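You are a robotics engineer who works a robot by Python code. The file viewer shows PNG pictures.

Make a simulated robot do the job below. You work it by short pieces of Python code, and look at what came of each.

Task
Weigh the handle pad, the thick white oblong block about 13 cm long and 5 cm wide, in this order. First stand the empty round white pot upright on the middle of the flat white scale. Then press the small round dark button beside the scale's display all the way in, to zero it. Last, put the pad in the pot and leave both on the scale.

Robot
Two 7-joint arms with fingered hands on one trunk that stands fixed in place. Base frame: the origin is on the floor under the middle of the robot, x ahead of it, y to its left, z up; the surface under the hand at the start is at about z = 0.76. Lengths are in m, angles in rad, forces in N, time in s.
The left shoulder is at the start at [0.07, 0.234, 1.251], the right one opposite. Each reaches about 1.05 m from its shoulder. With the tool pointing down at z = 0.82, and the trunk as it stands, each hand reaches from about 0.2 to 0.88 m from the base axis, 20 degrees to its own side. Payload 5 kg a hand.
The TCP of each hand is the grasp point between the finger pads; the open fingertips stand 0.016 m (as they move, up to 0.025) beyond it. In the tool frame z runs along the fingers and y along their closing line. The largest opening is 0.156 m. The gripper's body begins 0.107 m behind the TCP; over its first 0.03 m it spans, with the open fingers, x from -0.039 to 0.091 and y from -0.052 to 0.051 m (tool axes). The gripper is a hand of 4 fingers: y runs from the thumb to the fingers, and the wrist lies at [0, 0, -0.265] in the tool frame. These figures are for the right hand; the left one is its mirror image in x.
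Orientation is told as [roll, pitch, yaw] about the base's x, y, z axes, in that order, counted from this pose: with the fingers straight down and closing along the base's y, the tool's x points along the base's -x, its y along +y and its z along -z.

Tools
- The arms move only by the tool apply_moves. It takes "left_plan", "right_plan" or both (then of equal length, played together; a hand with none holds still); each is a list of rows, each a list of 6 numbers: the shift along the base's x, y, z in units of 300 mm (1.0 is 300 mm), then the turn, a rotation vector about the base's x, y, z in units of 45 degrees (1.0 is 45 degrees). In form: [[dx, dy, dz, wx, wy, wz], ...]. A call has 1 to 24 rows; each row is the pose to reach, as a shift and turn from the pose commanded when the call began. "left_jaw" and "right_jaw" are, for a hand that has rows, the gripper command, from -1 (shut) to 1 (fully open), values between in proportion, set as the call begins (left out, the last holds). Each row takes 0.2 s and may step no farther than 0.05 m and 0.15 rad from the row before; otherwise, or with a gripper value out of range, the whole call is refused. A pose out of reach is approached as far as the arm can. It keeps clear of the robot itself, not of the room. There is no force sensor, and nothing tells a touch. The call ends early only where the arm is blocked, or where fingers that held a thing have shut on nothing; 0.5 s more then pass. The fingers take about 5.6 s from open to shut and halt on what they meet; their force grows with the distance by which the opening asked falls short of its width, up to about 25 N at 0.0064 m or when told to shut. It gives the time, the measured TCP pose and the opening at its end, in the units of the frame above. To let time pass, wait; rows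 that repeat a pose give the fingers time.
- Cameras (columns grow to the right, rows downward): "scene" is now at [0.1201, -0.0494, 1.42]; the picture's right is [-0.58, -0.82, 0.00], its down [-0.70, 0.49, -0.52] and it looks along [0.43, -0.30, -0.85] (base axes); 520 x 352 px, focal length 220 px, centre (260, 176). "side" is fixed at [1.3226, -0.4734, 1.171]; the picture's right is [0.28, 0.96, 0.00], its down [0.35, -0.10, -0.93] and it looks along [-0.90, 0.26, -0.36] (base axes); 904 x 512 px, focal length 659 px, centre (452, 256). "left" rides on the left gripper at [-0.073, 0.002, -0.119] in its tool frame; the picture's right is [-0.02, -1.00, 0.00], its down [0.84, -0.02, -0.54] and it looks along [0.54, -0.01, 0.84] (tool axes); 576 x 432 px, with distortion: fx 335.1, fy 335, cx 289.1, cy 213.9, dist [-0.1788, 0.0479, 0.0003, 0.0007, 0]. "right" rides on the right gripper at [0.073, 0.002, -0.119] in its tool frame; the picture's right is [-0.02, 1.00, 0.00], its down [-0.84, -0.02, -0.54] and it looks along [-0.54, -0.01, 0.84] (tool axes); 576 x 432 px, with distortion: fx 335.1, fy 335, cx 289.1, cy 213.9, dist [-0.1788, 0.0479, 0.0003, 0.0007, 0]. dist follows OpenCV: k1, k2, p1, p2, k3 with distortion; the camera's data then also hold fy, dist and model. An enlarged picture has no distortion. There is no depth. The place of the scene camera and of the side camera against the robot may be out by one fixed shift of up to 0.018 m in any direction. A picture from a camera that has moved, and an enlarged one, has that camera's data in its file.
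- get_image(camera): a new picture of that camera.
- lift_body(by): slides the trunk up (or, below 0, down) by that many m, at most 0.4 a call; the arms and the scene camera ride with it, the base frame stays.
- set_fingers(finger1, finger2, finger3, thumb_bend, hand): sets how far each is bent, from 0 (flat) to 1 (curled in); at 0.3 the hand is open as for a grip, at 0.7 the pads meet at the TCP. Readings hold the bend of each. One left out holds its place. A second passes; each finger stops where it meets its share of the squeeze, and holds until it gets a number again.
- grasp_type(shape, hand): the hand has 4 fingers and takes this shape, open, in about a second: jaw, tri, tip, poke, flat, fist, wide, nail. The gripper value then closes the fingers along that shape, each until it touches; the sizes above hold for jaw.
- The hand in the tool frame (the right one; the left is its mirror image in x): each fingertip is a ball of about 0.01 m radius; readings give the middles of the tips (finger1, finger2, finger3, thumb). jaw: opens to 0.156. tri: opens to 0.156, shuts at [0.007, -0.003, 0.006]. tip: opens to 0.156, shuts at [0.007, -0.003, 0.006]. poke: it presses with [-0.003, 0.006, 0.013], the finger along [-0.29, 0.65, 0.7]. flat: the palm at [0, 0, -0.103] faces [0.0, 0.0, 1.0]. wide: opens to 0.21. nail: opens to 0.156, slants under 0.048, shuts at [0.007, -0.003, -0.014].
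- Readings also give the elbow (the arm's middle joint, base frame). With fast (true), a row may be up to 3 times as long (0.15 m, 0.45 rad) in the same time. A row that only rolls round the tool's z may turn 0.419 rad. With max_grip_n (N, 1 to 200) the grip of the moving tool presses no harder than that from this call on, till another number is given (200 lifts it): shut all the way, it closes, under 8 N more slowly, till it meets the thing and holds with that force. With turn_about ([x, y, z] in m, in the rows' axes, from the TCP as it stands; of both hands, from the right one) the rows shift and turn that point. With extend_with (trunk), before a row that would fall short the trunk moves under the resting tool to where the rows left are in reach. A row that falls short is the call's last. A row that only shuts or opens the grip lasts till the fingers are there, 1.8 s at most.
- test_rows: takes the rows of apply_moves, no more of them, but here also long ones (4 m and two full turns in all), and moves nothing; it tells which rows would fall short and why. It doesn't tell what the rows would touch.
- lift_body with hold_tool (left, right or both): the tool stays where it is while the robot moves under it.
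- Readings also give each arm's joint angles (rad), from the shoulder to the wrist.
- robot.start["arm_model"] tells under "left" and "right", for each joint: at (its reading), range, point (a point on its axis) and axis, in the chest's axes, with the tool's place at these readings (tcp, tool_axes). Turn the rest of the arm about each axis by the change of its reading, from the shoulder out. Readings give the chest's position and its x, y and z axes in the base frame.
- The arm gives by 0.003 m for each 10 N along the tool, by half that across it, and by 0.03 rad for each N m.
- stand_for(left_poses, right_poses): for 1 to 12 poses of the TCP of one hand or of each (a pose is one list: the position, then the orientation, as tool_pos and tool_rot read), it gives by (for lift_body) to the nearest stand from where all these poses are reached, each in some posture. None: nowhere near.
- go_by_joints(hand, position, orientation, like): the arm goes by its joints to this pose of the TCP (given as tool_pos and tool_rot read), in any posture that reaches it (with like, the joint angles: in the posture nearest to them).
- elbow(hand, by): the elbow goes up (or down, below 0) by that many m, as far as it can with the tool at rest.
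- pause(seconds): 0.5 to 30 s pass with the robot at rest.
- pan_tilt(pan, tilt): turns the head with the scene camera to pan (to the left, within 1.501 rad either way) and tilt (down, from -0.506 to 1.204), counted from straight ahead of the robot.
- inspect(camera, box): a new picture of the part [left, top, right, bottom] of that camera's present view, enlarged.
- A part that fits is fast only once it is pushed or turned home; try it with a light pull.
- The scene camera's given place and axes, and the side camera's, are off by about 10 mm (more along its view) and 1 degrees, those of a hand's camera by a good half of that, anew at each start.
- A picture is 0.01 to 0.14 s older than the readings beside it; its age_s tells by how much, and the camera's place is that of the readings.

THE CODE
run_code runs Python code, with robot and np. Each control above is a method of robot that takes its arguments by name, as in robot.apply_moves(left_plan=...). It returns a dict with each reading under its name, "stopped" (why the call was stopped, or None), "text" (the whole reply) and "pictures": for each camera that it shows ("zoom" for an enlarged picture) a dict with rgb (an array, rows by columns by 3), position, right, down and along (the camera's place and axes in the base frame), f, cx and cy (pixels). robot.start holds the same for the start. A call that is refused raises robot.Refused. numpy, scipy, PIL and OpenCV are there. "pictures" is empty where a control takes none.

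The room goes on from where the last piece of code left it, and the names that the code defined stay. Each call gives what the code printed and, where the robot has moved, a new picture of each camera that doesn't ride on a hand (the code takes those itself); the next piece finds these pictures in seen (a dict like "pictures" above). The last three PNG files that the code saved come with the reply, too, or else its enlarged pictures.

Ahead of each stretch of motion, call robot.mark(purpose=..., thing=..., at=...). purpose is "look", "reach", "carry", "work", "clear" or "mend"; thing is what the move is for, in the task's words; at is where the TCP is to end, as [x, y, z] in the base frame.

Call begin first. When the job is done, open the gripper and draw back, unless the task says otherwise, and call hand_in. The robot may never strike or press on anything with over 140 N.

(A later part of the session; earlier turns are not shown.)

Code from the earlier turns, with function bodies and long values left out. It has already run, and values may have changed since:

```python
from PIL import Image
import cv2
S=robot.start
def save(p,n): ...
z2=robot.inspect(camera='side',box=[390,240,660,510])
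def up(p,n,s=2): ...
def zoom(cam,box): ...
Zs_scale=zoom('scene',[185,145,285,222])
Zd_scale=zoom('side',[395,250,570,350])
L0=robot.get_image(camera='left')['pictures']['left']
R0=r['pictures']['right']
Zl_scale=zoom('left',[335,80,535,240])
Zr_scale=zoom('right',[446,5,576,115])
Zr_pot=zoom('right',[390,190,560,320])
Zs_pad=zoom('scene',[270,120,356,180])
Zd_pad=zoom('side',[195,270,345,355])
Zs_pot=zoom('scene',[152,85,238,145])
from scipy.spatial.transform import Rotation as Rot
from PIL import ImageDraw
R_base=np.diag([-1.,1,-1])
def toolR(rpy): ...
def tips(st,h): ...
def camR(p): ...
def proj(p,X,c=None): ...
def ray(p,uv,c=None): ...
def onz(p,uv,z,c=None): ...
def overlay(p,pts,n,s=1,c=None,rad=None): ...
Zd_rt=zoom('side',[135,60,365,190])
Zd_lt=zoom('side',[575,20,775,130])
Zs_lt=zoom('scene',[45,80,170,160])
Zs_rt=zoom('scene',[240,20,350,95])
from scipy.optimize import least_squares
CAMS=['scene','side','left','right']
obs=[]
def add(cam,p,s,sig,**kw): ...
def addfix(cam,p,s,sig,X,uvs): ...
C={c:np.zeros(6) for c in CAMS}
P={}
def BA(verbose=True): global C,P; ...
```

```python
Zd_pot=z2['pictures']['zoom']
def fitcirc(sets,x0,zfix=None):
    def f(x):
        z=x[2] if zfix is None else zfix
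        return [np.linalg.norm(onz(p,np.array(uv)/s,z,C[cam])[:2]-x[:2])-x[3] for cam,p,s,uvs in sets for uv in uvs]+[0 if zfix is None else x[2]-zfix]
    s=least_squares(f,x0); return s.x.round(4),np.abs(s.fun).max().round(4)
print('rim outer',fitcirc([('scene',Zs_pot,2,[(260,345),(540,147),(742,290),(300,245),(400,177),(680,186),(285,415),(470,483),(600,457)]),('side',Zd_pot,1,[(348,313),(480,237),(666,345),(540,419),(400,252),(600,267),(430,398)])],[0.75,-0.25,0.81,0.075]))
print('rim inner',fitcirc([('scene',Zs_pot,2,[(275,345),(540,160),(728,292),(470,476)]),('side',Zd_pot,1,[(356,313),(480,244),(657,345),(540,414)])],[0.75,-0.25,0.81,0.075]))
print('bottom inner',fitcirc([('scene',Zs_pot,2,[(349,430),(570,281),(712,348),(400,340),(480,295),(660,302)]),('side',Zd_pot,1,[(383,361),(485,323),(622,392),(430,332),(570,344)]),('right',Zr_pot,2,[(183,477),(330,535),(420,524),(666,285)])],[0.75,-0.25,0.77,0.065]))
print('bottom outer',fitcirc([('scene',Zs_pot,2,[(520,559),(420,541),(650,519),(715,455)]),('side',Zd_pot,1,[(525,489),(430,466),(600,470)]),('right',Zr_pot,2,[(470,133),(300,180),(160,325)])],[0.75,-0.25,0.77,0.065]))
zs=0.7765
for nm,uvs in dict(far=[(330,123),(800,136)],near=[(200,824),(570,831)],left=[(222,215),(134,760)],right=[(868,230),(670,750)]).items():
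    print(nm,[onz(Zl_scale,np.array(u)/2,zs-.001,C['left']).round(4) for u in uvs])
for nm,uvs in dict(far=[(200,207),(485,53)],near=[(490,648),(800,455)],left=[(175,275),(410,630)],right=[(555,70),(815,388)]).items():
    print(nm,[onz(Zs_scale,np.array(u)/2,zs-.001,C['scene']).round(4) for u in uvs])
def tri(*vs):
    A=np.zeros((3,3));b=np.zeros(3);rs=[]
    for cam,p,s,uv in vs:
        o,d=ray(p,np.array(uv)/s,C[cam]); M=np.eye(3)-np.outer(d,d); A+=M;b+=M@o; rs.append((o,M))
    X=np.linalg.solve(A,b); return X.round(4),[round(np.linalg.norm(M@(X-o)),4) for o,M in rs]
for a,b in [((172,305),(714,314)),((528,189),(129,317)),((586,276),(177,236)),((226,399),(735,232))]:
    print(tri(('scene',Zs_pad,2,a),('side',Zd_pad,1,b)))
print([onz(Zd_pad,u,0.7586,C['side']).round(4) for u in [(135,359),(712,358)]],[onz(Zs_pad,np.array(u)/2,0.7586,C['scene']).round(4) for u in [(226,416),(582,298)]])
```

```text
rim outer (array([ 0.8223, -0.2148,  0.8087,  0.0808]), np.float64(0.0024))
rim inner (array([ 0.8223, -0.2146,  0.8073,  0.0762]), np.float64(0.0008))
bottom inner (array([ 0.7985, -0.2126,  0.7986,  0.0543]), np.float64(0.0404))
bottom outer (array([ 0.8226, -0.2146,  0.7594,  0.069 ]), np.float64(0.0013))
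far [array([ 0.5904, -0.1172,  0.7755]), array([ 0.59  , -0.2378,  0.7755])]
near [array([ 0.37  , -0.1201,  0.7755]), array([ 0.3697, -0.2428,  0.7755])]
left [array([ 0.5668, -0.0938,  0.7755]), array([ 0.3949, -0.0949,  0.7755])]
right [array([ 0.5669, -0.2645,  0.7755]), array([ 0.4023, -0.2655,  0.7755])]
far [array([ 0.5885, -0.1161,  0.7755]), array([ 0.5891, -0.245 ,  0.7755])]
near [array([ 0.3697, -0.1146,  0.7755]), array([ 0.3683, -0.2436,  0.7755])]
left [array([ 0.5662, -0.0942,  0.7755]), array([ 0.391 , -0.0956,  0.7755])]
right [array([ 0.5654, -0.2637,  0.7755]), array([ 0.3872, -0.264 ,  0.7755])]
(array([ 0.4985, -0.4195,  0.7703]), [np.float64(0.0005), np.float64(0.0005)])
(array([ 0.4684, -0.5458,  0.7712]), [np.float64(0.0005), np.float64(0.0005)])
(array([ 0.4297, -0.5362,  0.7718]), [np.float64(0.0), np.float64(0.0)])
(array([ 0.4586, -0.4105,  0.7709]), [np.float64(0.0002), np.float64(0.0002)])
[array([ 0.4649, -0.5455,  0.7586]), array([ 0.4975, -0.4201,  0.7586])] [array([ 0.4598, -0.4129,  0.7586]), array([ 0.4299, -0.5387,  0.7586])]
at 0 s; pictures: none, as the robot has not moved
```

```python
print('bottom inner',fitcirc([('scene',Zs_pot,2,[(349,430),(570,281),(712,348),(400,340),(480,295),(660,302)]),('side',Zd_pot,1,[(383,361),(485,323),(622,392),(430,332),(570,344)]),('right',Zr_pot,2,[(183,477),(330,535),(420,524),(666,285)])],[0.82,-0.215,0.762,0.065]))
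def ortho(p,cam,z,xr,yr,res,n,grid=0.01):
    xs=np.arange(xr[1],xr[0],-res); ys=np.arange(yr[1],yr[0],-res)
    X,Y=np.meshgrid(xs,ys,indexing='ij')
    uv=proj(p,np.c_[X.ravel(),Y.ravel(),np.full(X.size,z)],C[cam]).reshape(*X.shape,2).astype(np.float32)-0.5
    im=Image.fromarray(cv2.remap(p['rgb'],uv[...,0],uv[...,1],cv2.INTER_CUBIC)); d=ImageDraw.Draw(im)
    gx=np.arange(np.ceil(xr[0]/grid),xr[1]/grid)*grid; gy=np.arange(np.ceil(yr[0]/grid),yr[1]/grid)*grid
    for x in gx:
        d.text((0,(xr[1]-x)/res-5),'%.2f'%x,fill=(255,0,0))
        for y in gy:
            u,v=(yr[1]-y)/res,(xr[1]-x)/res; d.ellipse([u-1,v-1,u+1,v+1],fill=(255,0,0))
    for y in gy: d.text(((yr[1]-y)/res-12,0),'%.2f'%y,fill=(255,0,0))
    im.save(n)
ortho(S['pictures']['scene'],'scene',0.7586,(0.25,1.15),(-0.65,0.35),0.001,'a.png',0.05)
ortho(Zs_pad,'scene',0.772,(0.40,0.53),(-0.57,-0.39),0.0002,'b.png')
def rows_to(p0,R0_,wps):
    return [list((np.array(p)-p0)/0.3)+list(Rot.from_matrix(R@R0_.T).as_rotvec()/(np.pi/4)) for p,R in wps]
p0=np.array(S['right_tool_pos']); Rr=toolR(S['right_tool_rot'])
for yaw in (0,):
    R_=toolR([0,0,yaw])
    print(robot.test_rows(right_plan=rows_to(p0,Rr,[((0.8224,-0.2146,0.88),R_),((0.8224,-0.2146,0.795),R_),((0.81,-0.2146,0.86),R_),((0.477,-0.18,0.86),R_),((0.477,-0.18,0.81),R_)]))['text'])
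```

```text
bottom inner (array([ 0.8225, -0.2149,  0.7601,  0.0663]), np.float64(0.0019))
every row is in reach
right fingertips at the last pose, as now bent (base frame): [[0.456, -0.093, 0.804], [0.5, -0.093, 0.804], [0.5, -0.267, 0.804], [0.456, -0.267, 0.804]]
at 0 s; pictures: scene, side, a.png, b.png
```

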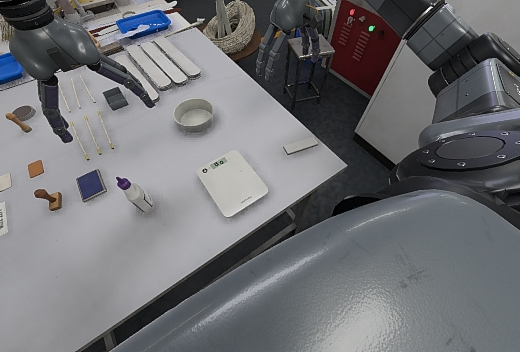

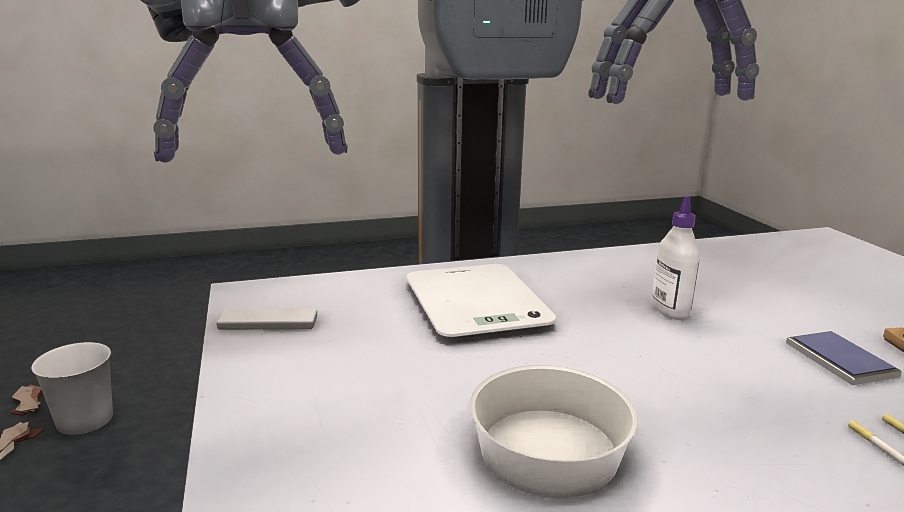

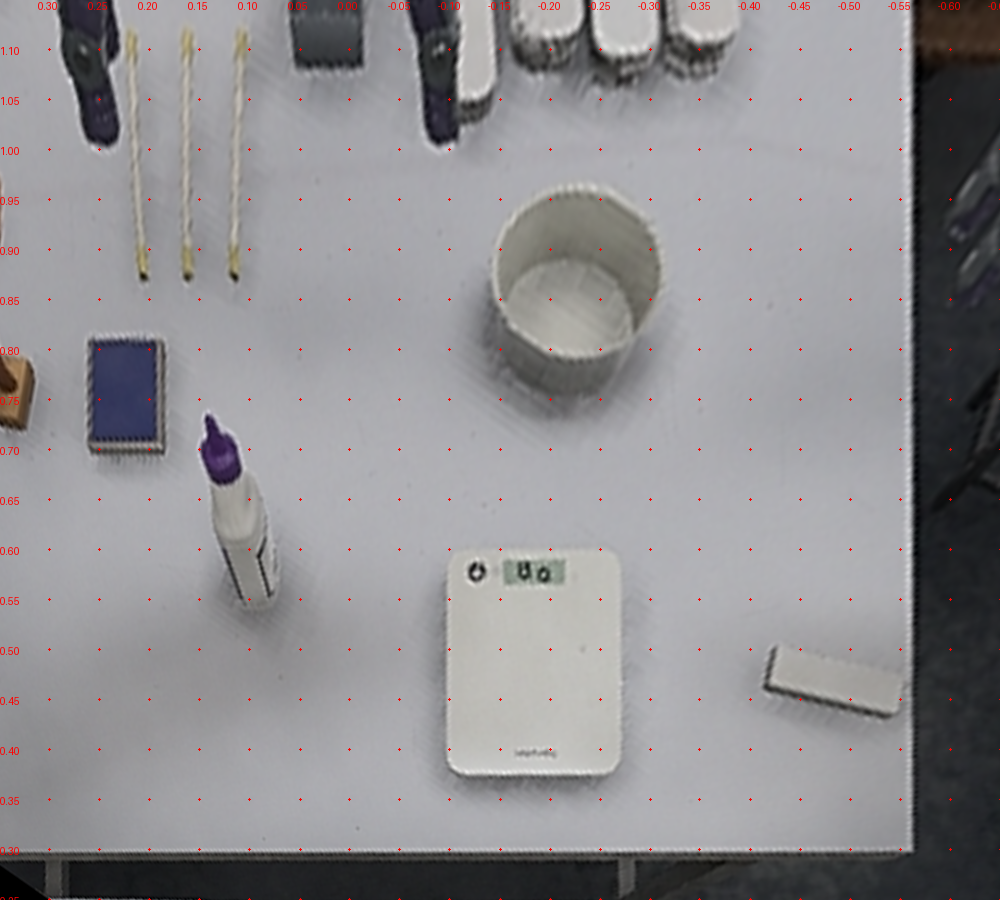

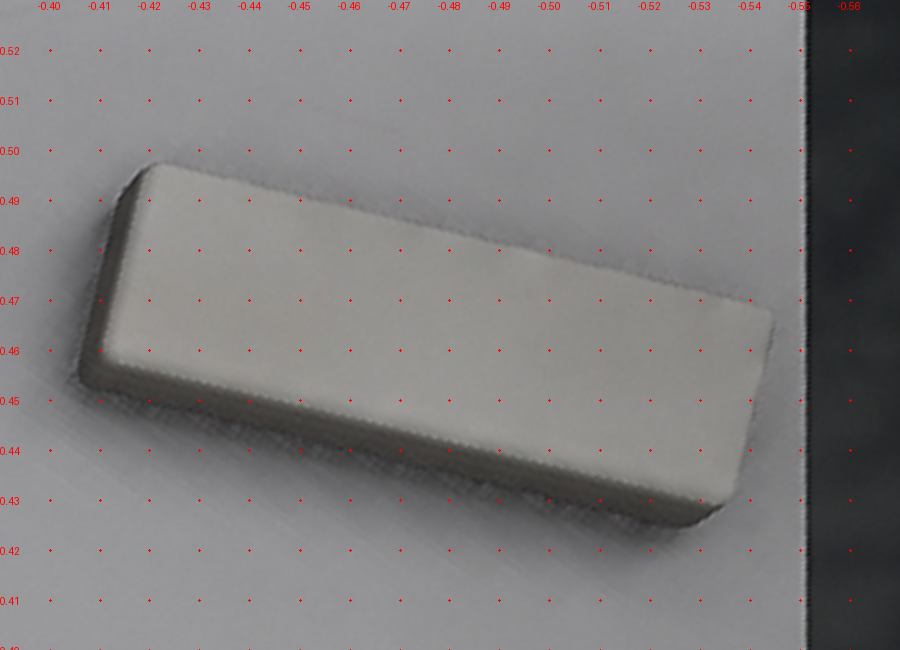

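```python
from scipy.interpolate import PchipInterpolator
cmd={h:[np.array(S[h+'_tool_pos']),toolR([0,0,0])] for h in('left','right')}
def plan(h,wps,n=None,step=0.035,rstep=0.11):
    """smooth rows through waypoints [(pos,R or None)], eased at both ends"""
    p0,R0_=cmd[h]; V=[np.zeros(6)]; R=R0_
    for p,Rn in wps:
        R=R if Rn is None else Rn
        V.append(np.r_[np.array(p)-p0,Rot.from_matrix(R@R0_.T).as_rotvec()])
    V=np.array(V); d=np.diff(V,axis=0)
    L=np.r_[0,np.cumsum(np.maximum(np.maximum(np.linalg.norm(d[:,:3],axis=1)/step,np.linalg.norm(d[:,3:],axis=1)/rstep),1e-4))]
    f=PchipInterpolator(L,V)
    if n is None: n=int(min(24,max(2,np.ceil(L[-1]*1.2))))
    u=np.arange(1,n+1)/n; s=0.5*u+0.5*(3*u**2-2*u**3)
    W=f(s*L[-1]); dd=np.diff(np.r_[[np.zeros(6)],W],axis=0)
    assert np.linalg.norm(dd[:,:3],axis=1).max()<0.05 and np.linalg.norm(dd[:,3:],axis=1).max()<0.15,(np.linalg.norm(dd[:,:3],axis=1).max(),np.linalg.norm(dd[:,3:],axis=1).max())
    return np.c_[W[:,:3]/0.3,W[:,3:]/(np.pi/4)].tolist(),[np.array(wps[-1][0],float),R]
def show(r,hs=('right',)):
    print('t',r['t'],'stopped',r['stopped'])
    for h in hs: print(h,r[h+'_tool_pos'],r[h+'_tool_rot'],'gap',r[h+'_finger_gap'],'bend',r[h+'_bend'],'\n tips',r[h+'_fingertips'],'\n q',r[h+'_joint angles'],'elbow',r[h+'_elbow'])
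def go(h,wps,n=None,step=0.035,jaw=None,**kw):
    global last
    rows,end=plan(h,wps,n,step); a={h+'_plan':rows}
    if jaw is not None: a[h+'_jaw']=jaw
    last=robot.apply_moves(**a,**kw); cmd[h]=end; show(last,(h,))
    if last['stopped']: print(last['text'])
    return last
POT=np.array([0.8224,-0.2147])
robot.mark(purpose='reach',thing='round white pot',at=[0.8224,-0.2147,0.80])
r=robot.grasp_type(shape='wide',hand='right'); show(r)
r=go('right',[((0.78,-0.26,0.92),None),((*POT,0.85),None)])
R1=robot.get_image(camera='right')['pictures']['right']
th=np.linspace(0,2*np.pi,60)
def circ(c,z,r): return np.c_[c[0]+r*np.cos(th),c[1]+r*np.sin(th),np.full(len(th),z)]
overlay(R1,np.r_[circ(POT,0.8075,0.0762),circ(POT,0.7601,0.0663)],'a.png',2,C['right'])
```

```text
t 0.9 stopped None
right [0.5794, -0.4735, 1.0371] [-0.001, -0.001, -0.001] gap 0.2079 bend [0.07, 0.07, 0.07, 0.0] 
 tips [[0.0222, 0.1157, -0.0116], [-0.0216, 0.1163, -0.0108], [-0.0222, -0.116, -0.0111], [0.0218, -0.1148, -0.0139]] 
 q [0.784, 1.229, -0.475, 1.534, -1.836, 1.888, 1.696] elbow [0.186, -0.5583, 1.177]
t 4.4 stopped None
right [0.8232, -0.2156, 0.8501] [0.0, 0.004, 0.0] gap 0.2069 bend [0.07, 0.07, 0.07, 0.0] 
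 tips [[0.0222, 0.1157, -0.0116], [-0.0216, 0.1163, -0.0108], [-0.0222, -0.116, -0.0111], [0.0215, -0.1158, -0.0126]] 
 q [1.265, 0.229, -0.899, 0.379, -2.229, 1.501, 1.642] elbow [0.4087, -0.2874, 1.1639]
at 4 s; pictures: scene, side, a.png
```

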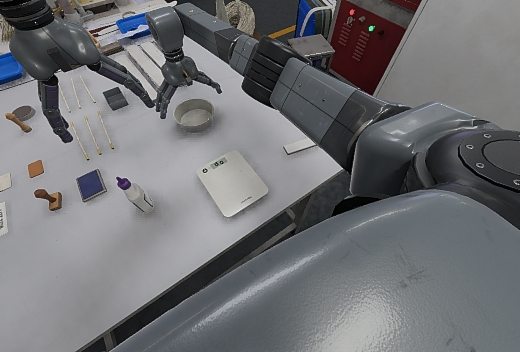

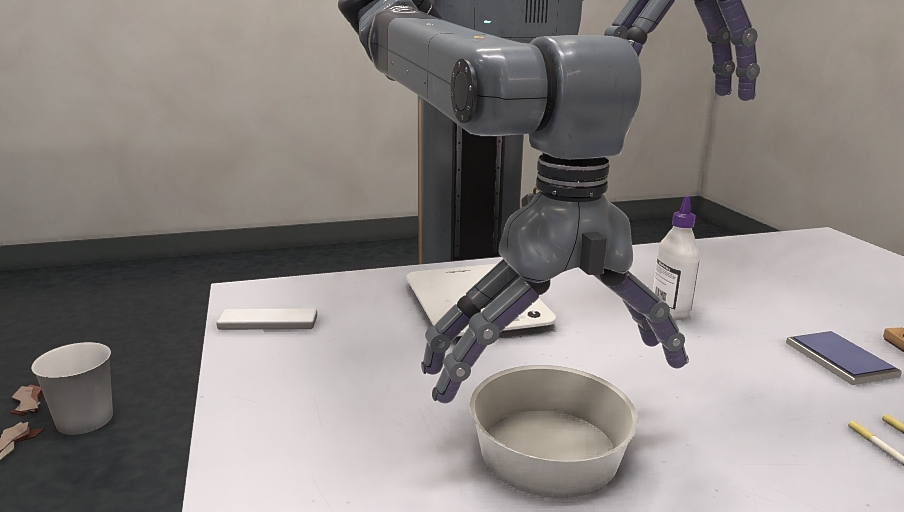

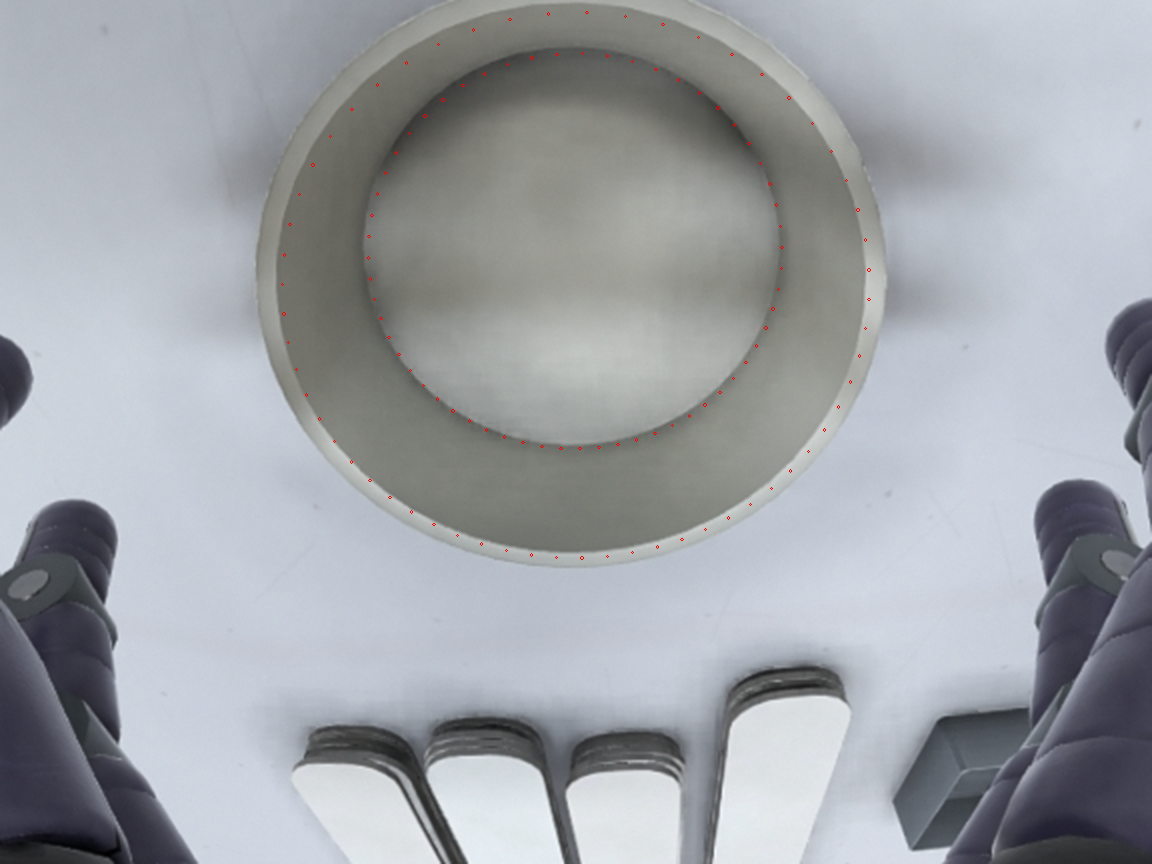

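```python
r=go('right',[((0.8205,-0.215,0.799),None)],n=3)
def grip(h,jaw,n=1,**kw):
    global last
    last=robot.apply_moves(**{h+'_plan':[[0]*6]*n,h+'_jaw':jaw},**kw); show(last,(h,)); return last
if not r['stopped']:
    r=grip('right',-1,max_grip_n=12)
    print(r['text'])
R2=robot.get_image(camera='right')['pictures']['right']
overlay(R2,np.r_[circ(POT,0.8075,0.0762),circ(POT,0.7601,0.0663)],'a.png',2,C['right'])
save(zoom('side',[400,300,720,510]),'b.png')
```

```text
t 5.6 stopped None
right [0.8209, -0.2162, 0.7991] [0.0, 0.002, 0.0] gap 0.2069 bend [0.07, 0.07, 0.07, 0.0] 
 tips [[0.0222, 0.1157, -0.0116], [-0.0216, 0.1163, -0.0108], [-0.0222, -0.116, -0.0111], [0.0215, -0.1158, -0.0126]] 
 q [1.251, 0.157, -0.897, 0.218, -2.238, 1.388, 1.585] elbow [0.4093, -0.2636, 1.1565]
t 8.7 stopped None
right [0.8211, -0.2162, 0.7992] [0.0, 0.002, 0.0] gap 0.1494 bend [0.34, 0.33, 0.32, 0.31] 
 tips [[0.0224, 0.0809, 0.007], [-0.0215, 0.0822, 0.007], [-0.0216, -0.0833, 0.0054], [0.0213, -0.0854, 0.0066]] 
 q [1.251, 0.157, -0.899, 0.218, -2.238, 1.389, 1.585] elbow [0.4093, -0.2631, 1.1611]
t: 8.7
left_tool_pos: [0.6117, 0.0172, 1.0859]
left_tool_rot: [0.001, 0.001, 0.001]
left_finger_gap: 0.1561
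left_shape: jaw
left_bend: [0.3, 0.3, 0.3, 0.3]
left_fingertips: [[-0.0222, 0.0876, 0.0064], [0.022, 0.0888, 0.0058], [0.0224, -0.0878, 0.0063], [-0.0219, -0.0879, 0.0066]]
left_joint angles: [1.597, 0.492, -1.379, 1.429, -1.578, 1.777, -0.632]
left_elbow: [0.3936, 0.3713, 1.2656]
right_tool_pos: [0.8211, -0.2162, 0.7992]
right_tool_rot: [0.0, 0.002, 0.0]
right_finger_gap: 0.1494
right_shape: wide
right_bend: [0.34, 0.33, 0.32, 0.31]
right_fingertips: [[0.0224, 0.0809, 0.007], [-0.0215, 0.0822, 0.007], [-0.0216, -0.0833, 0.0054], [0.0213, -0.0854, 0.0066]]
right_joint angles: [1.251, 0.157, -0.899, 0.218, -2.238, 1.389, 1.585]
right_elbow: [0.4093, -0.2631, 1.1611]
right joints allow a turn about the tool's z of: [1.396, -4.538]
trunk travel left (down, up): [-0.637, 0.303]
chest position: [0.0006, 0.0, 1.2522]
chest axes: [[1.0, 0.0, -0.0002], [0.0, 1.0, 0.0001], [0.0002, -0.0001, 1.0]]
head pan, tilt: [-0.613, 1.023]
at 9 s; pictures: scene, side, a.png, b.png
```

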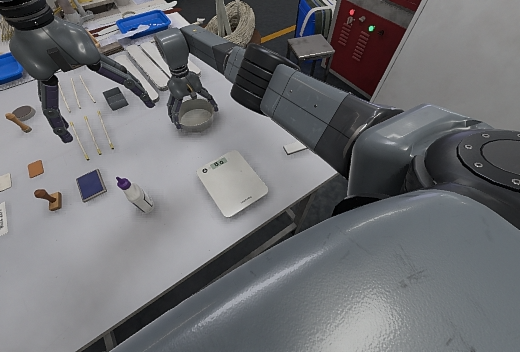

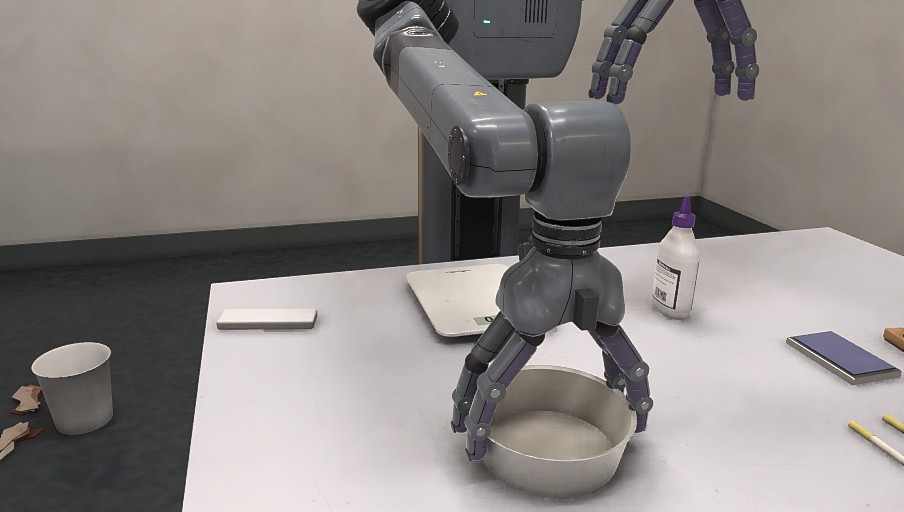

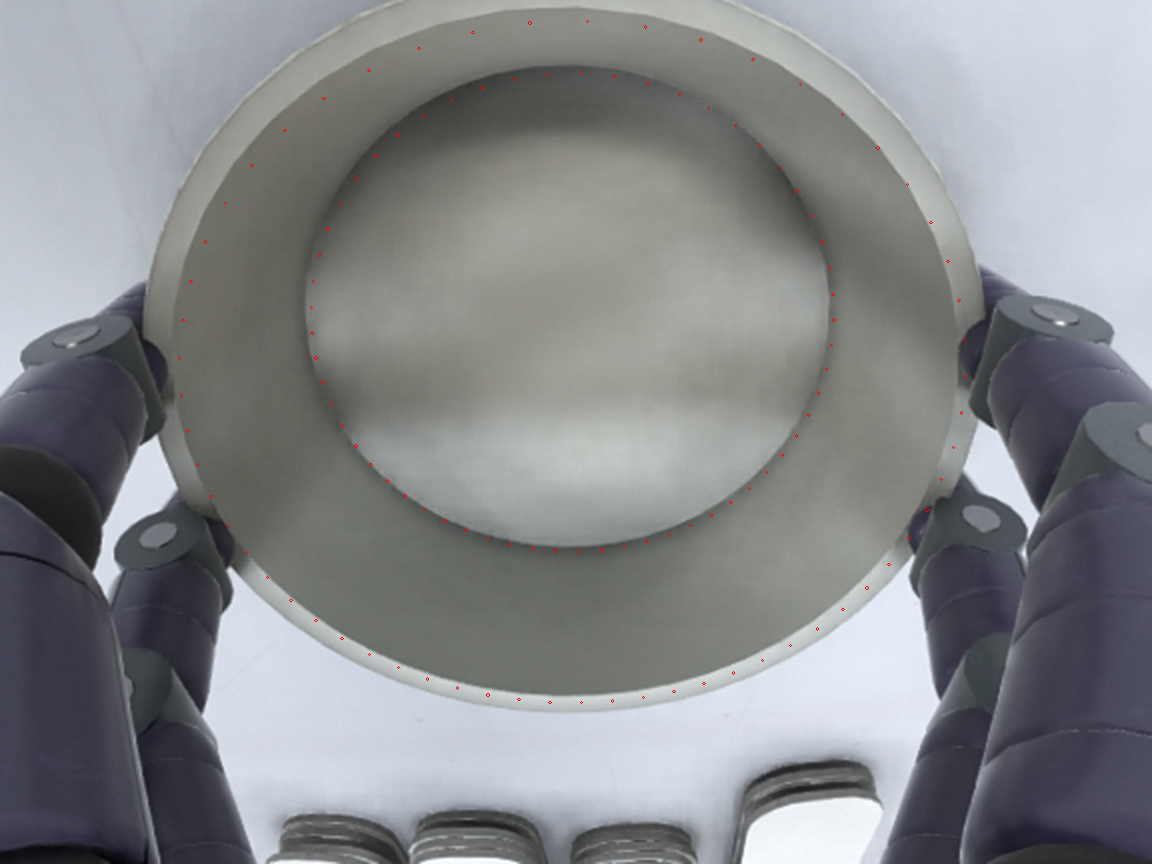

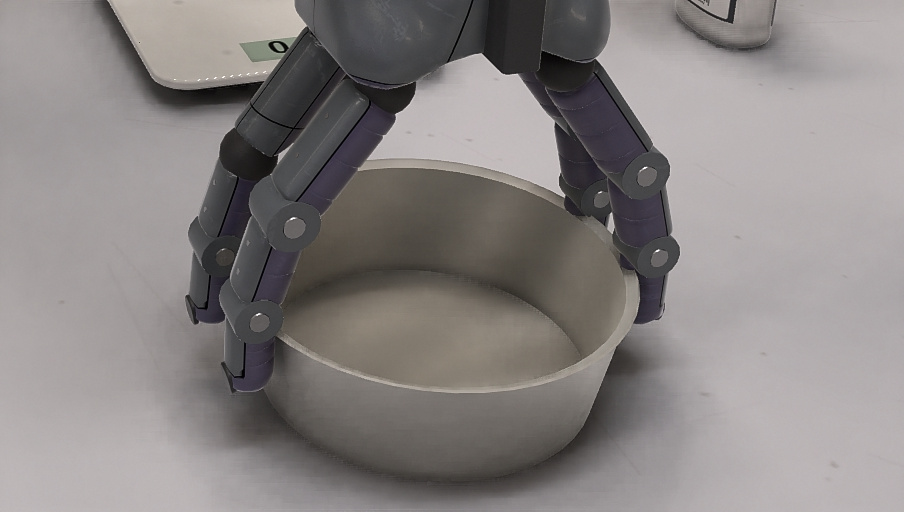

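```python
TGT=np.array([0.4775,-0.1800])
robot.mark(purpose='carry',thing='round white pot',at=[*TGT,0.817])
r=go('right',[((0.815,-0.215,0.83),None),((0.75,-0.215,0.865),None),((0.60,-0.205,0.865),None),((0.50,-0.185,0.855),None),((*TGT,0.832),None)],n=16)
R3=robot.get_image(camera='right')['pictures']['right']
d=np.array(r['right_tool_pos'])-np.array([0.8211,-0.2162,0.7992])
overlay(R3,np.r_[circ(POT,0.8075,0.0762)+d,circ(POT,0.7601,0.0663)+d],'a.png',2,C['right'])
Z=zoom('side',[370,210,620,360]); overlay(Z,np.r_[circ(POT,0.8075,0.0762)+d,circ(POT,0.7594,0.069)+d,tips(r,'right')],'b.png',1,C['side'])
```

```text
t 12.2 stopped None
right [0.4781, -0.1809, 0.8322] [0.0, 0.0, 0.0] gap 0.149 bend [0.34, 0.32, 0.32, 0.31] 
 tips [[0.0223, 0.0812, 0.0059], [-0.0215, 0.0822, 0.007], [-0.0216, -0.0833, 0.0054], [0.0213, -0.0854, 0.0066]] 
 q [0.632, 0.99, -0.876, 1.986, -2.053, 1.621, 2.381] elbow [0.2125, -0.5123, 1.0918]
at 12 s; pictures: scene, side, a.png, b.png
```

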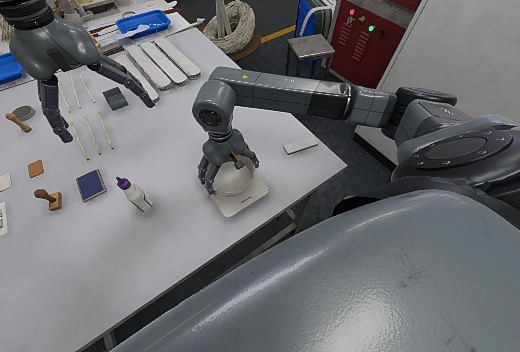

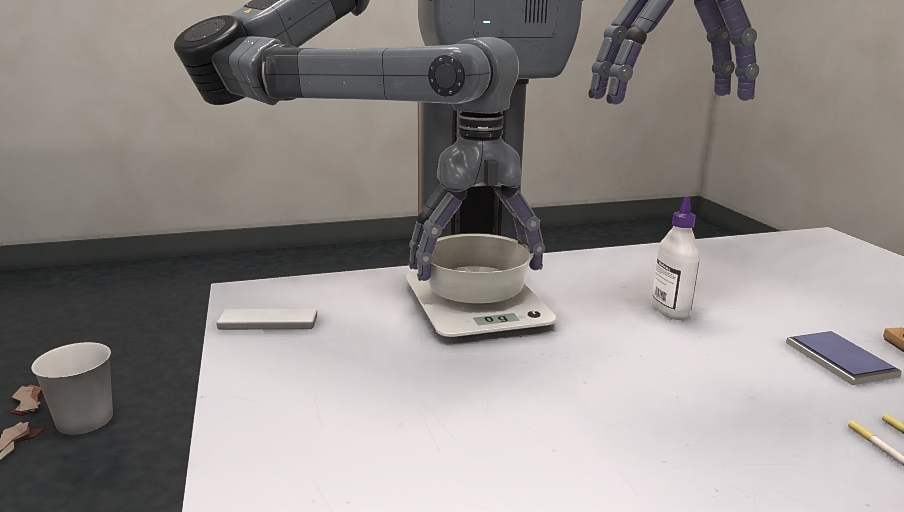

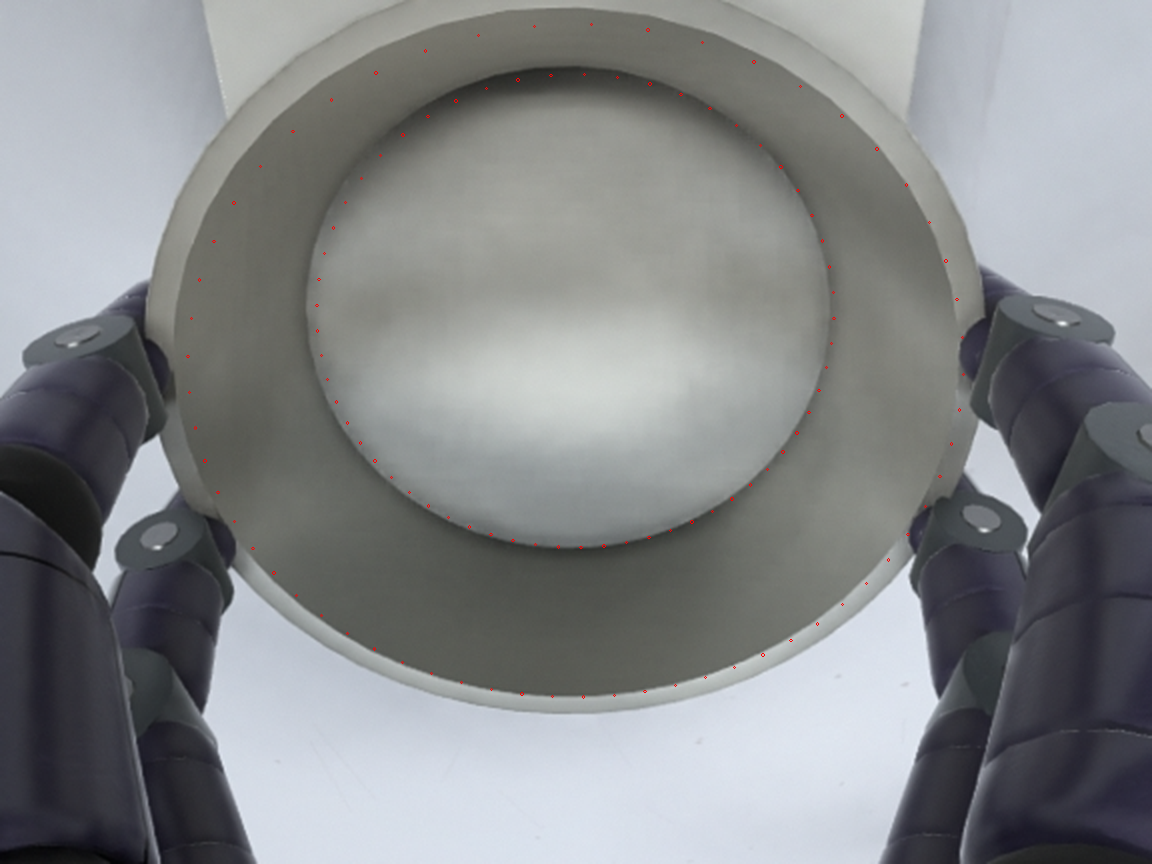

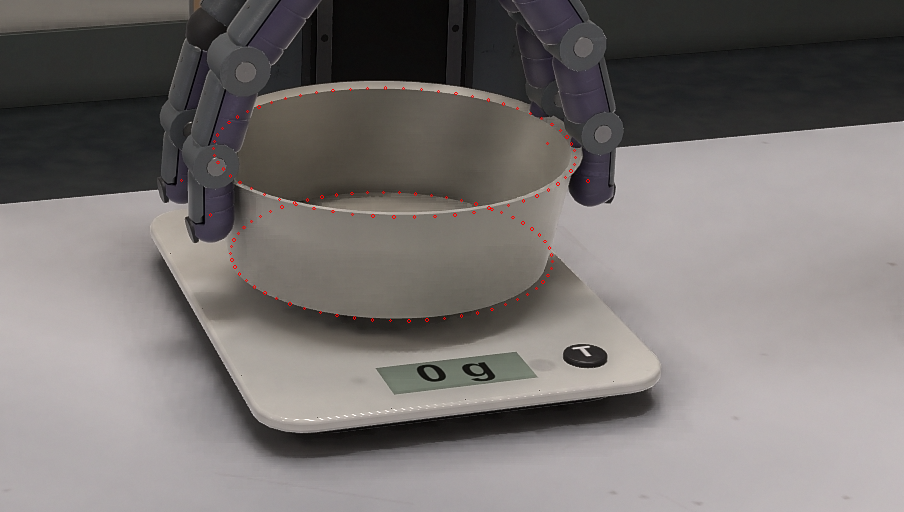

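```python
r=go('right',[((0.4775,-0.1795,0.8163),None)],n=3)
Z=zoom('side',[370,210,620,360]); save(Z,'b.png')
```

```text
t 13.1 stopped None
right [0.4789, -0.1806, 0.8163] [0.0, 0.001, 0.0] gap 0.149 bend [0.34, 0.32, 0.32, 0.31] 
 tips [[0.0223, 0.0812, 0.0059], [-0.0215, 0.0822, 0.007], [-0.0216, -0.0833, 0.0054], [0.0213, -0.0854, 0.0066]] 
 q [0.62, 0.976, -0.89, 1.963, -2.073, 1.6, 2.372] elbow [0.2143, -0.5098, 1.0869]
at 13 s; pictures: scene, side, b.png
```

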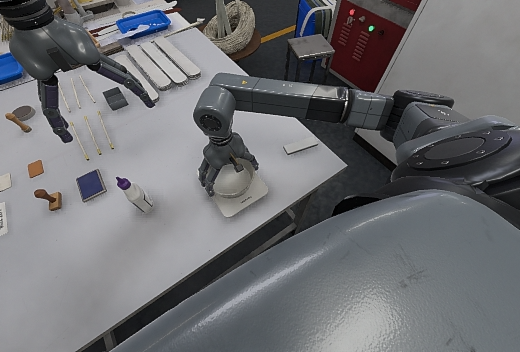

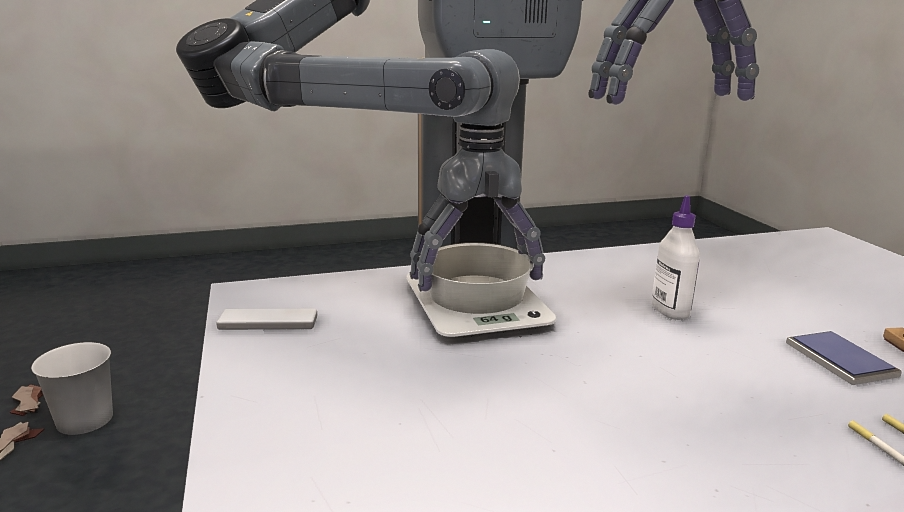

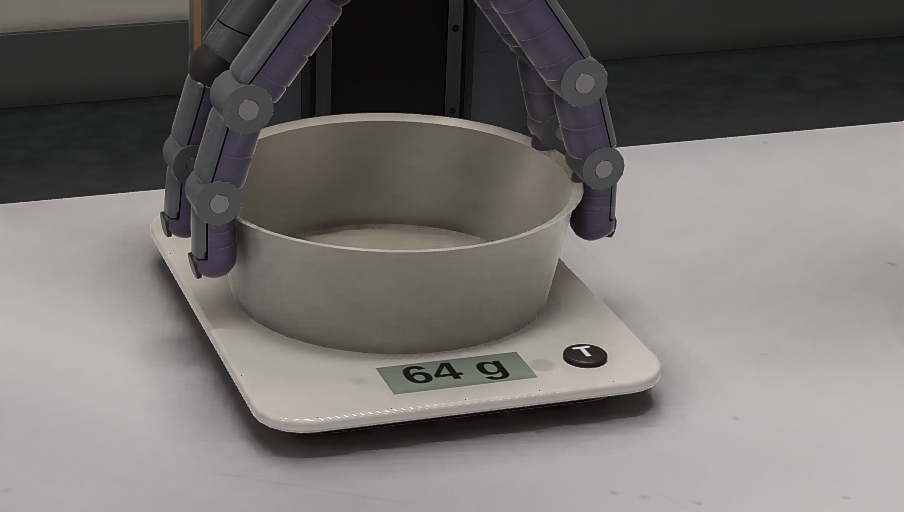

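```python
robot.mark(purpose='clear',thing='round white pot',at=[0.4775,-0.185,0.885])
r=grip('right',0.9)
r=go('right',[((0.4775,-0.1795,0.85),None),((0.4775,-0.185,0.885),None)],n=3)
robot.mark(purpose='reach',thing="small round dark button beside the scale's display",at=[0.566,-0.125,0.80])
r=robot.grasp_type(shape='poke',hand='left'); show(r,('left',)); last=r
save(zoom('side',[370,210,620,360]),'a.png')
Z=zoom('side',[560,0,790,130]); overlay(Z,tips(r,'left'),'b.png',1,C['side'],rad=0.01)
L1=robot.get_image(camera='left')['pictures']['left']; overlay(L1,tips(r,'left'),'c.png',2,C['left'],rad=0.01)
```

```text
t 14.7 stopped None
right [0.479, -0.1807, 0.8162] [0.0, 0.0, 0.0] gap 0.1975 bend [0.14, 0.12, 0.13, 0.02] 
 tips [[0.0223, 0.1084, -0.0064], [-0.0215, 0.1097, -0.0077], [-0.0223, -0.1098, -0.0078], [0.0218, -0.1103, -0.0085]] 
 q [0.62, 0.977, -0.888, 1.963, -2.073, 1.599, 2.372] elbow [0.2131, -0.5122, 1.0844]
t 15.8 stopped None
right [0.477, -0.1851, 0.8845] [0.0, -0.002, 0.0] gap 0.1975 bend [0.14, 0.12, 0.13, 0.02] 
 tips [[0.0223, 0.1084, -0.0064], [-0.0215, 0.1097, -0.0077], [-0.0223, -0.1098, -0.0078], [0.0218, -0.1103, -0.0085]] 
 q [0.686, 1.005, -0.822, 2.026, -1.979, 1.71, 2.391] elbow [0.2197, -0.5145, 1.1041]
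t 17.4 stopped None
left [0.6116, 0.0172, 1.086] [0.001, 0.001, 0.001] gap 0.0003 bend [0.79, 0.8, 0.81, 0.22] 
 tips [[-0.022, 0.0125, -0.0362], [0.0227, 0.011, -0.0363], [0.0221, -0.0121, -0.0397], [0.0, -0.0022, 0.0063]] 
 q [1.597, 0.492, -1.379, 1.429, -1.578, 1.777, -0.632] elbow [0.3958, 0.3714, 1.2672]
at 17 s; pictures: scene, side, a.png, b.png, c.png
```

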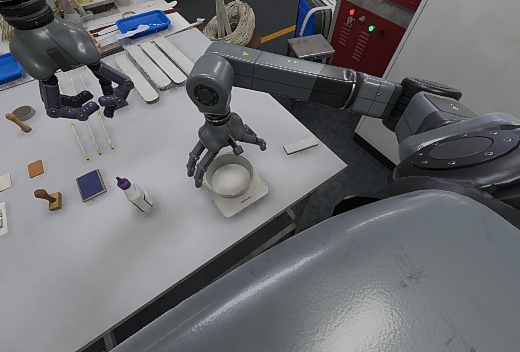

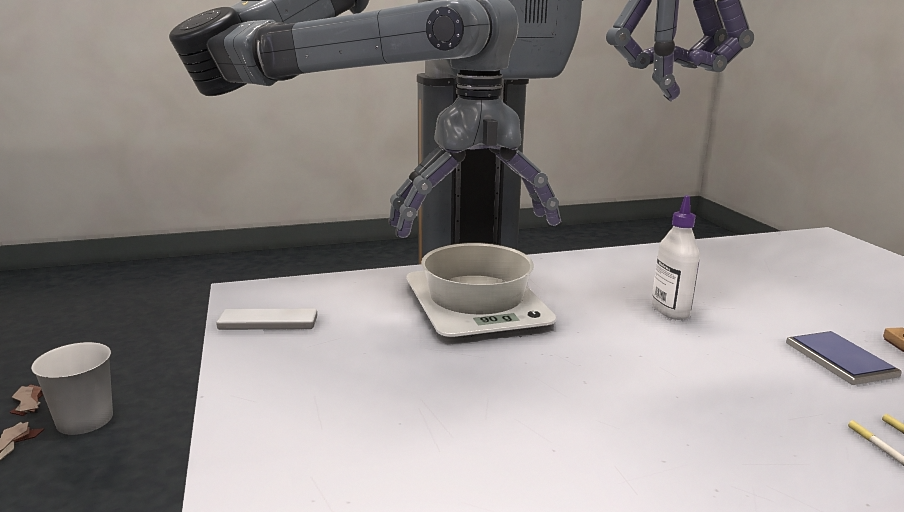

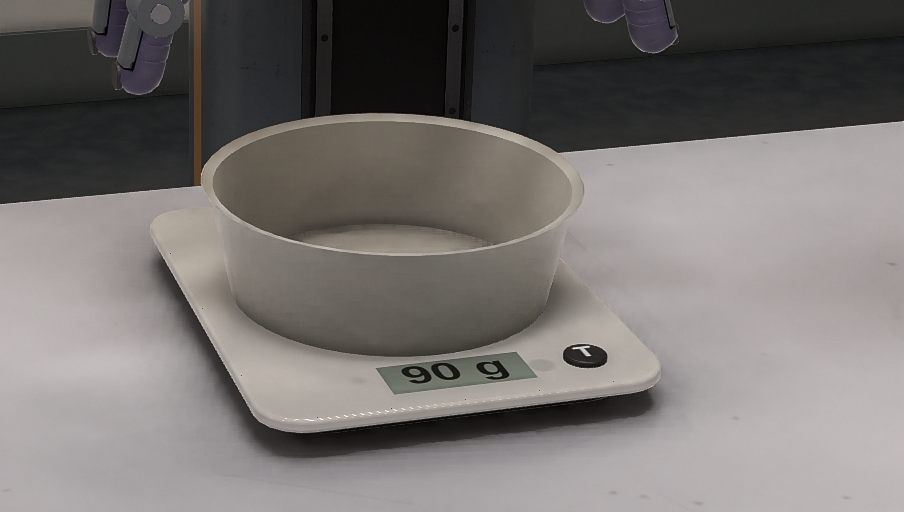

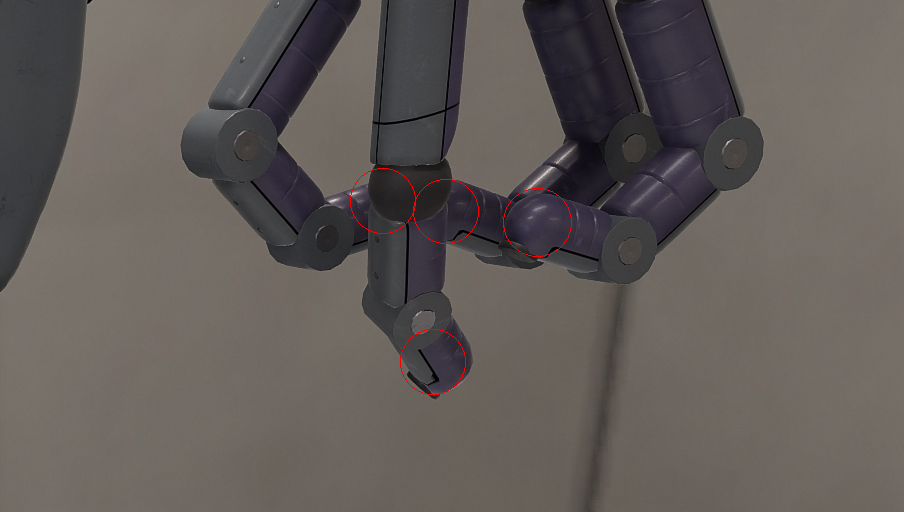

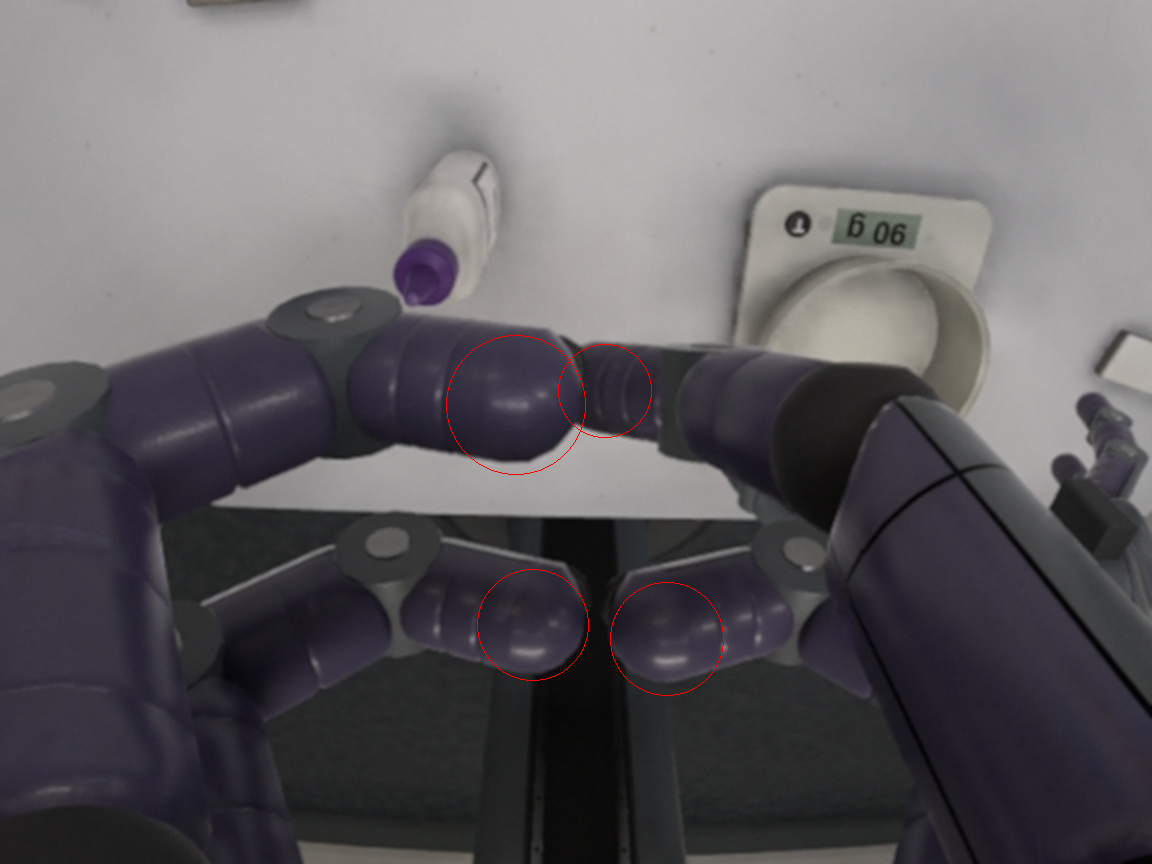

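```python
Zd=zoom('side',[370,210,620,360])
print('rim',fitcirc([('side',Zd,1,[(201,183),(390,113),(584,189),(400,256),(270,123),(510,131)]),('left',L1,2,[(880,255),(990,345),(800,290),(960,288)])],[0.48,-0.18,0.826,0.08]))
print('bottle top',tri(('side',S['pictures']['side'],1,(687,197)),('left',L0,2,(412,301))))
BTN=np.array([0.5662,-0.1249,0.7795]); PC=np.array([0.479,-0.180])
def seg(a,b,n=5): return [np.array(a)+(np.array(b)-np.array(a))*t for t in np.linspace(0,1,n)]
tipc=np.array([0,-0.0022,0.0063])
H=[]
for x,s,dz in[(-0.022,1,0),(0.022,1,0),(0.022,-1,-0.002)]:
    ch=[(x,s*0.012,-0.036+dz),(x,s*0.038,-0.028+dz),(x,s*0.069,-0.058+dz),(x,s*0.035,-0.115)]
    for a,b in zip(ch,ch[1:]): H+=seg(a,b)
H+=seg((-0.0075,-0.019,-0.010),(-0.015,-0.035,-0.045))+seg((-0.015,-0.035,-0.045),(-0.025,-0.035,-0.112))
H=np.array(H+[(-0.085,0,-0.11)])
Rl=toolR(r['left_tool_rot'])
overlay(Z,np.array(r['left_tool_pos'])+H@Rl.T,'b.png',1,C['side'],rad=0.011)
def clear(R,tipw):
    W=tipw+(H-tipc)@R.T
    rr=np.linalg.norm(W[:,:2]-PC,axis=1)
    dp=np.min([np.hypot(rr-a,W[:,2]-b) for a,b in [(0.0805,0.826),(0.076,0.815),(0.074,0.805),(0.072,0.795),(0.07,0.785)]],axis=0)-0.012
    q=np.maximum(np.c_[np.abs(W[:,0]-0.4796)-0.11,np.abs(W[:,1]+0.1795)-0.085,W[:,2]-0.7765],0)
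    return dp.min(),np.linalg.norm(q,axis=1).min()-0.012,W[:,2].min()-0.7586-0.012
out=[]
for yaw in range(-120,91,10):
    best=None
    for tl in range(15,36,5):
        for az in range(-30,120,10):
            a=np.radians(az); R=Rot.from_rotvec(np.radians(tl)*np.array([-np.sin(a),np.cos(a),0])).as_matrix()@toolR([0,0,np.radians(yaw)])
            c=clear(R,BTN+[0.001,0.001,0.007]); v=-(R@np.array([0.29,0.65,0.7]))[2]
            sc=min(c)+0.005*v-0.00005*tl
            if best is None or sc>best[0]: best=(sc,yaw,tl,az,np.round(c,4),round(v,2))
    print(best[1:])
```

```text
rim (array([ 0.4783, -0.1784,  0.8258,  0.083 ]), np.float64(0.0037))
bottle top (array([0.5694, 0.0911, 0.9313]), [np.float64(0.0003), np.float64(0.0003)])
(-120, 35, 40, array([0.0144, 0.0187, 0.0243]), np.float64(0.86))
(-110, 35, 40, array([0.0118, 0.0199, 0.0215]), np.float64(0.9))
(-100, 35, 30, array([0.0098, 0.0185, 0.0182]), np.float64(0.97))
(-90, 35, 30, array([0.0088, 0.0164, 0.0177]), np.float64(0.98))
(-80, 35, 30, array([0.0086, 0.014 , 0.018 ]), np.float64(0.98))
(-70, 35, 30, array([0.0092, 0.0129, 0.0191]), np.float64(0.97))
(-60, 35, 30, array([0.0099, 0.0131, 0.0209]), np.float64(0.95))
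(-50, 35, 30, array([0.0075, 0.0152, 0.0191]), np.float64(0.91))
(-40, 35, 30, array([0.0063, 0.0187, 0.018 ]), np.float64(0.87))
(-30, 35, 30, array([0.0058, 0.0171, 0.0177]), np.float64(0.81))
(-20, 35, 40, array([0.0057, 0.0132, 0.0177]), np.float64(0.81))
(-10, 35, 40, array([0.0065, 0.0119, 0.0182]), np.float64(0.75))
(0, 35, 40, array([0.0081, 0.0123, 0.0195]), np.float64(0.69))
(10, 35, 50, array([0.0103, 0.0135, 0.0195]), np.float64(0.69))
(20, 35, 60, array([0.0129, 0.0143, 0.0195]), np.float64(0.69))
(30, 35, 70, array([0.0147, 0.0143, 0.0195]), np.float64(0.69))
(40, 35, 70, array([0.0124, 0.0124, 0.0215]), np.float64(0.62))
(50, 35, 60, array([0.0082, 0.0088, 0.0267]), np.float64(0.47))
(60, 35, 50, array([0.0043, 0.0055, 0.0233]), np.float64(0.34))
(70, 35, 40, array([0.0038, 0.0028, 0.0207]), np.float64(0.24))
(80, 35, 40, array([0.0033, 0.0019, 0.0198]), np.float64(0.21))
(90, 35, 50, array([0.0021, 0.0019, 0.0198]), np.float64(0.21))
at 17 s; pictures: b.png
```

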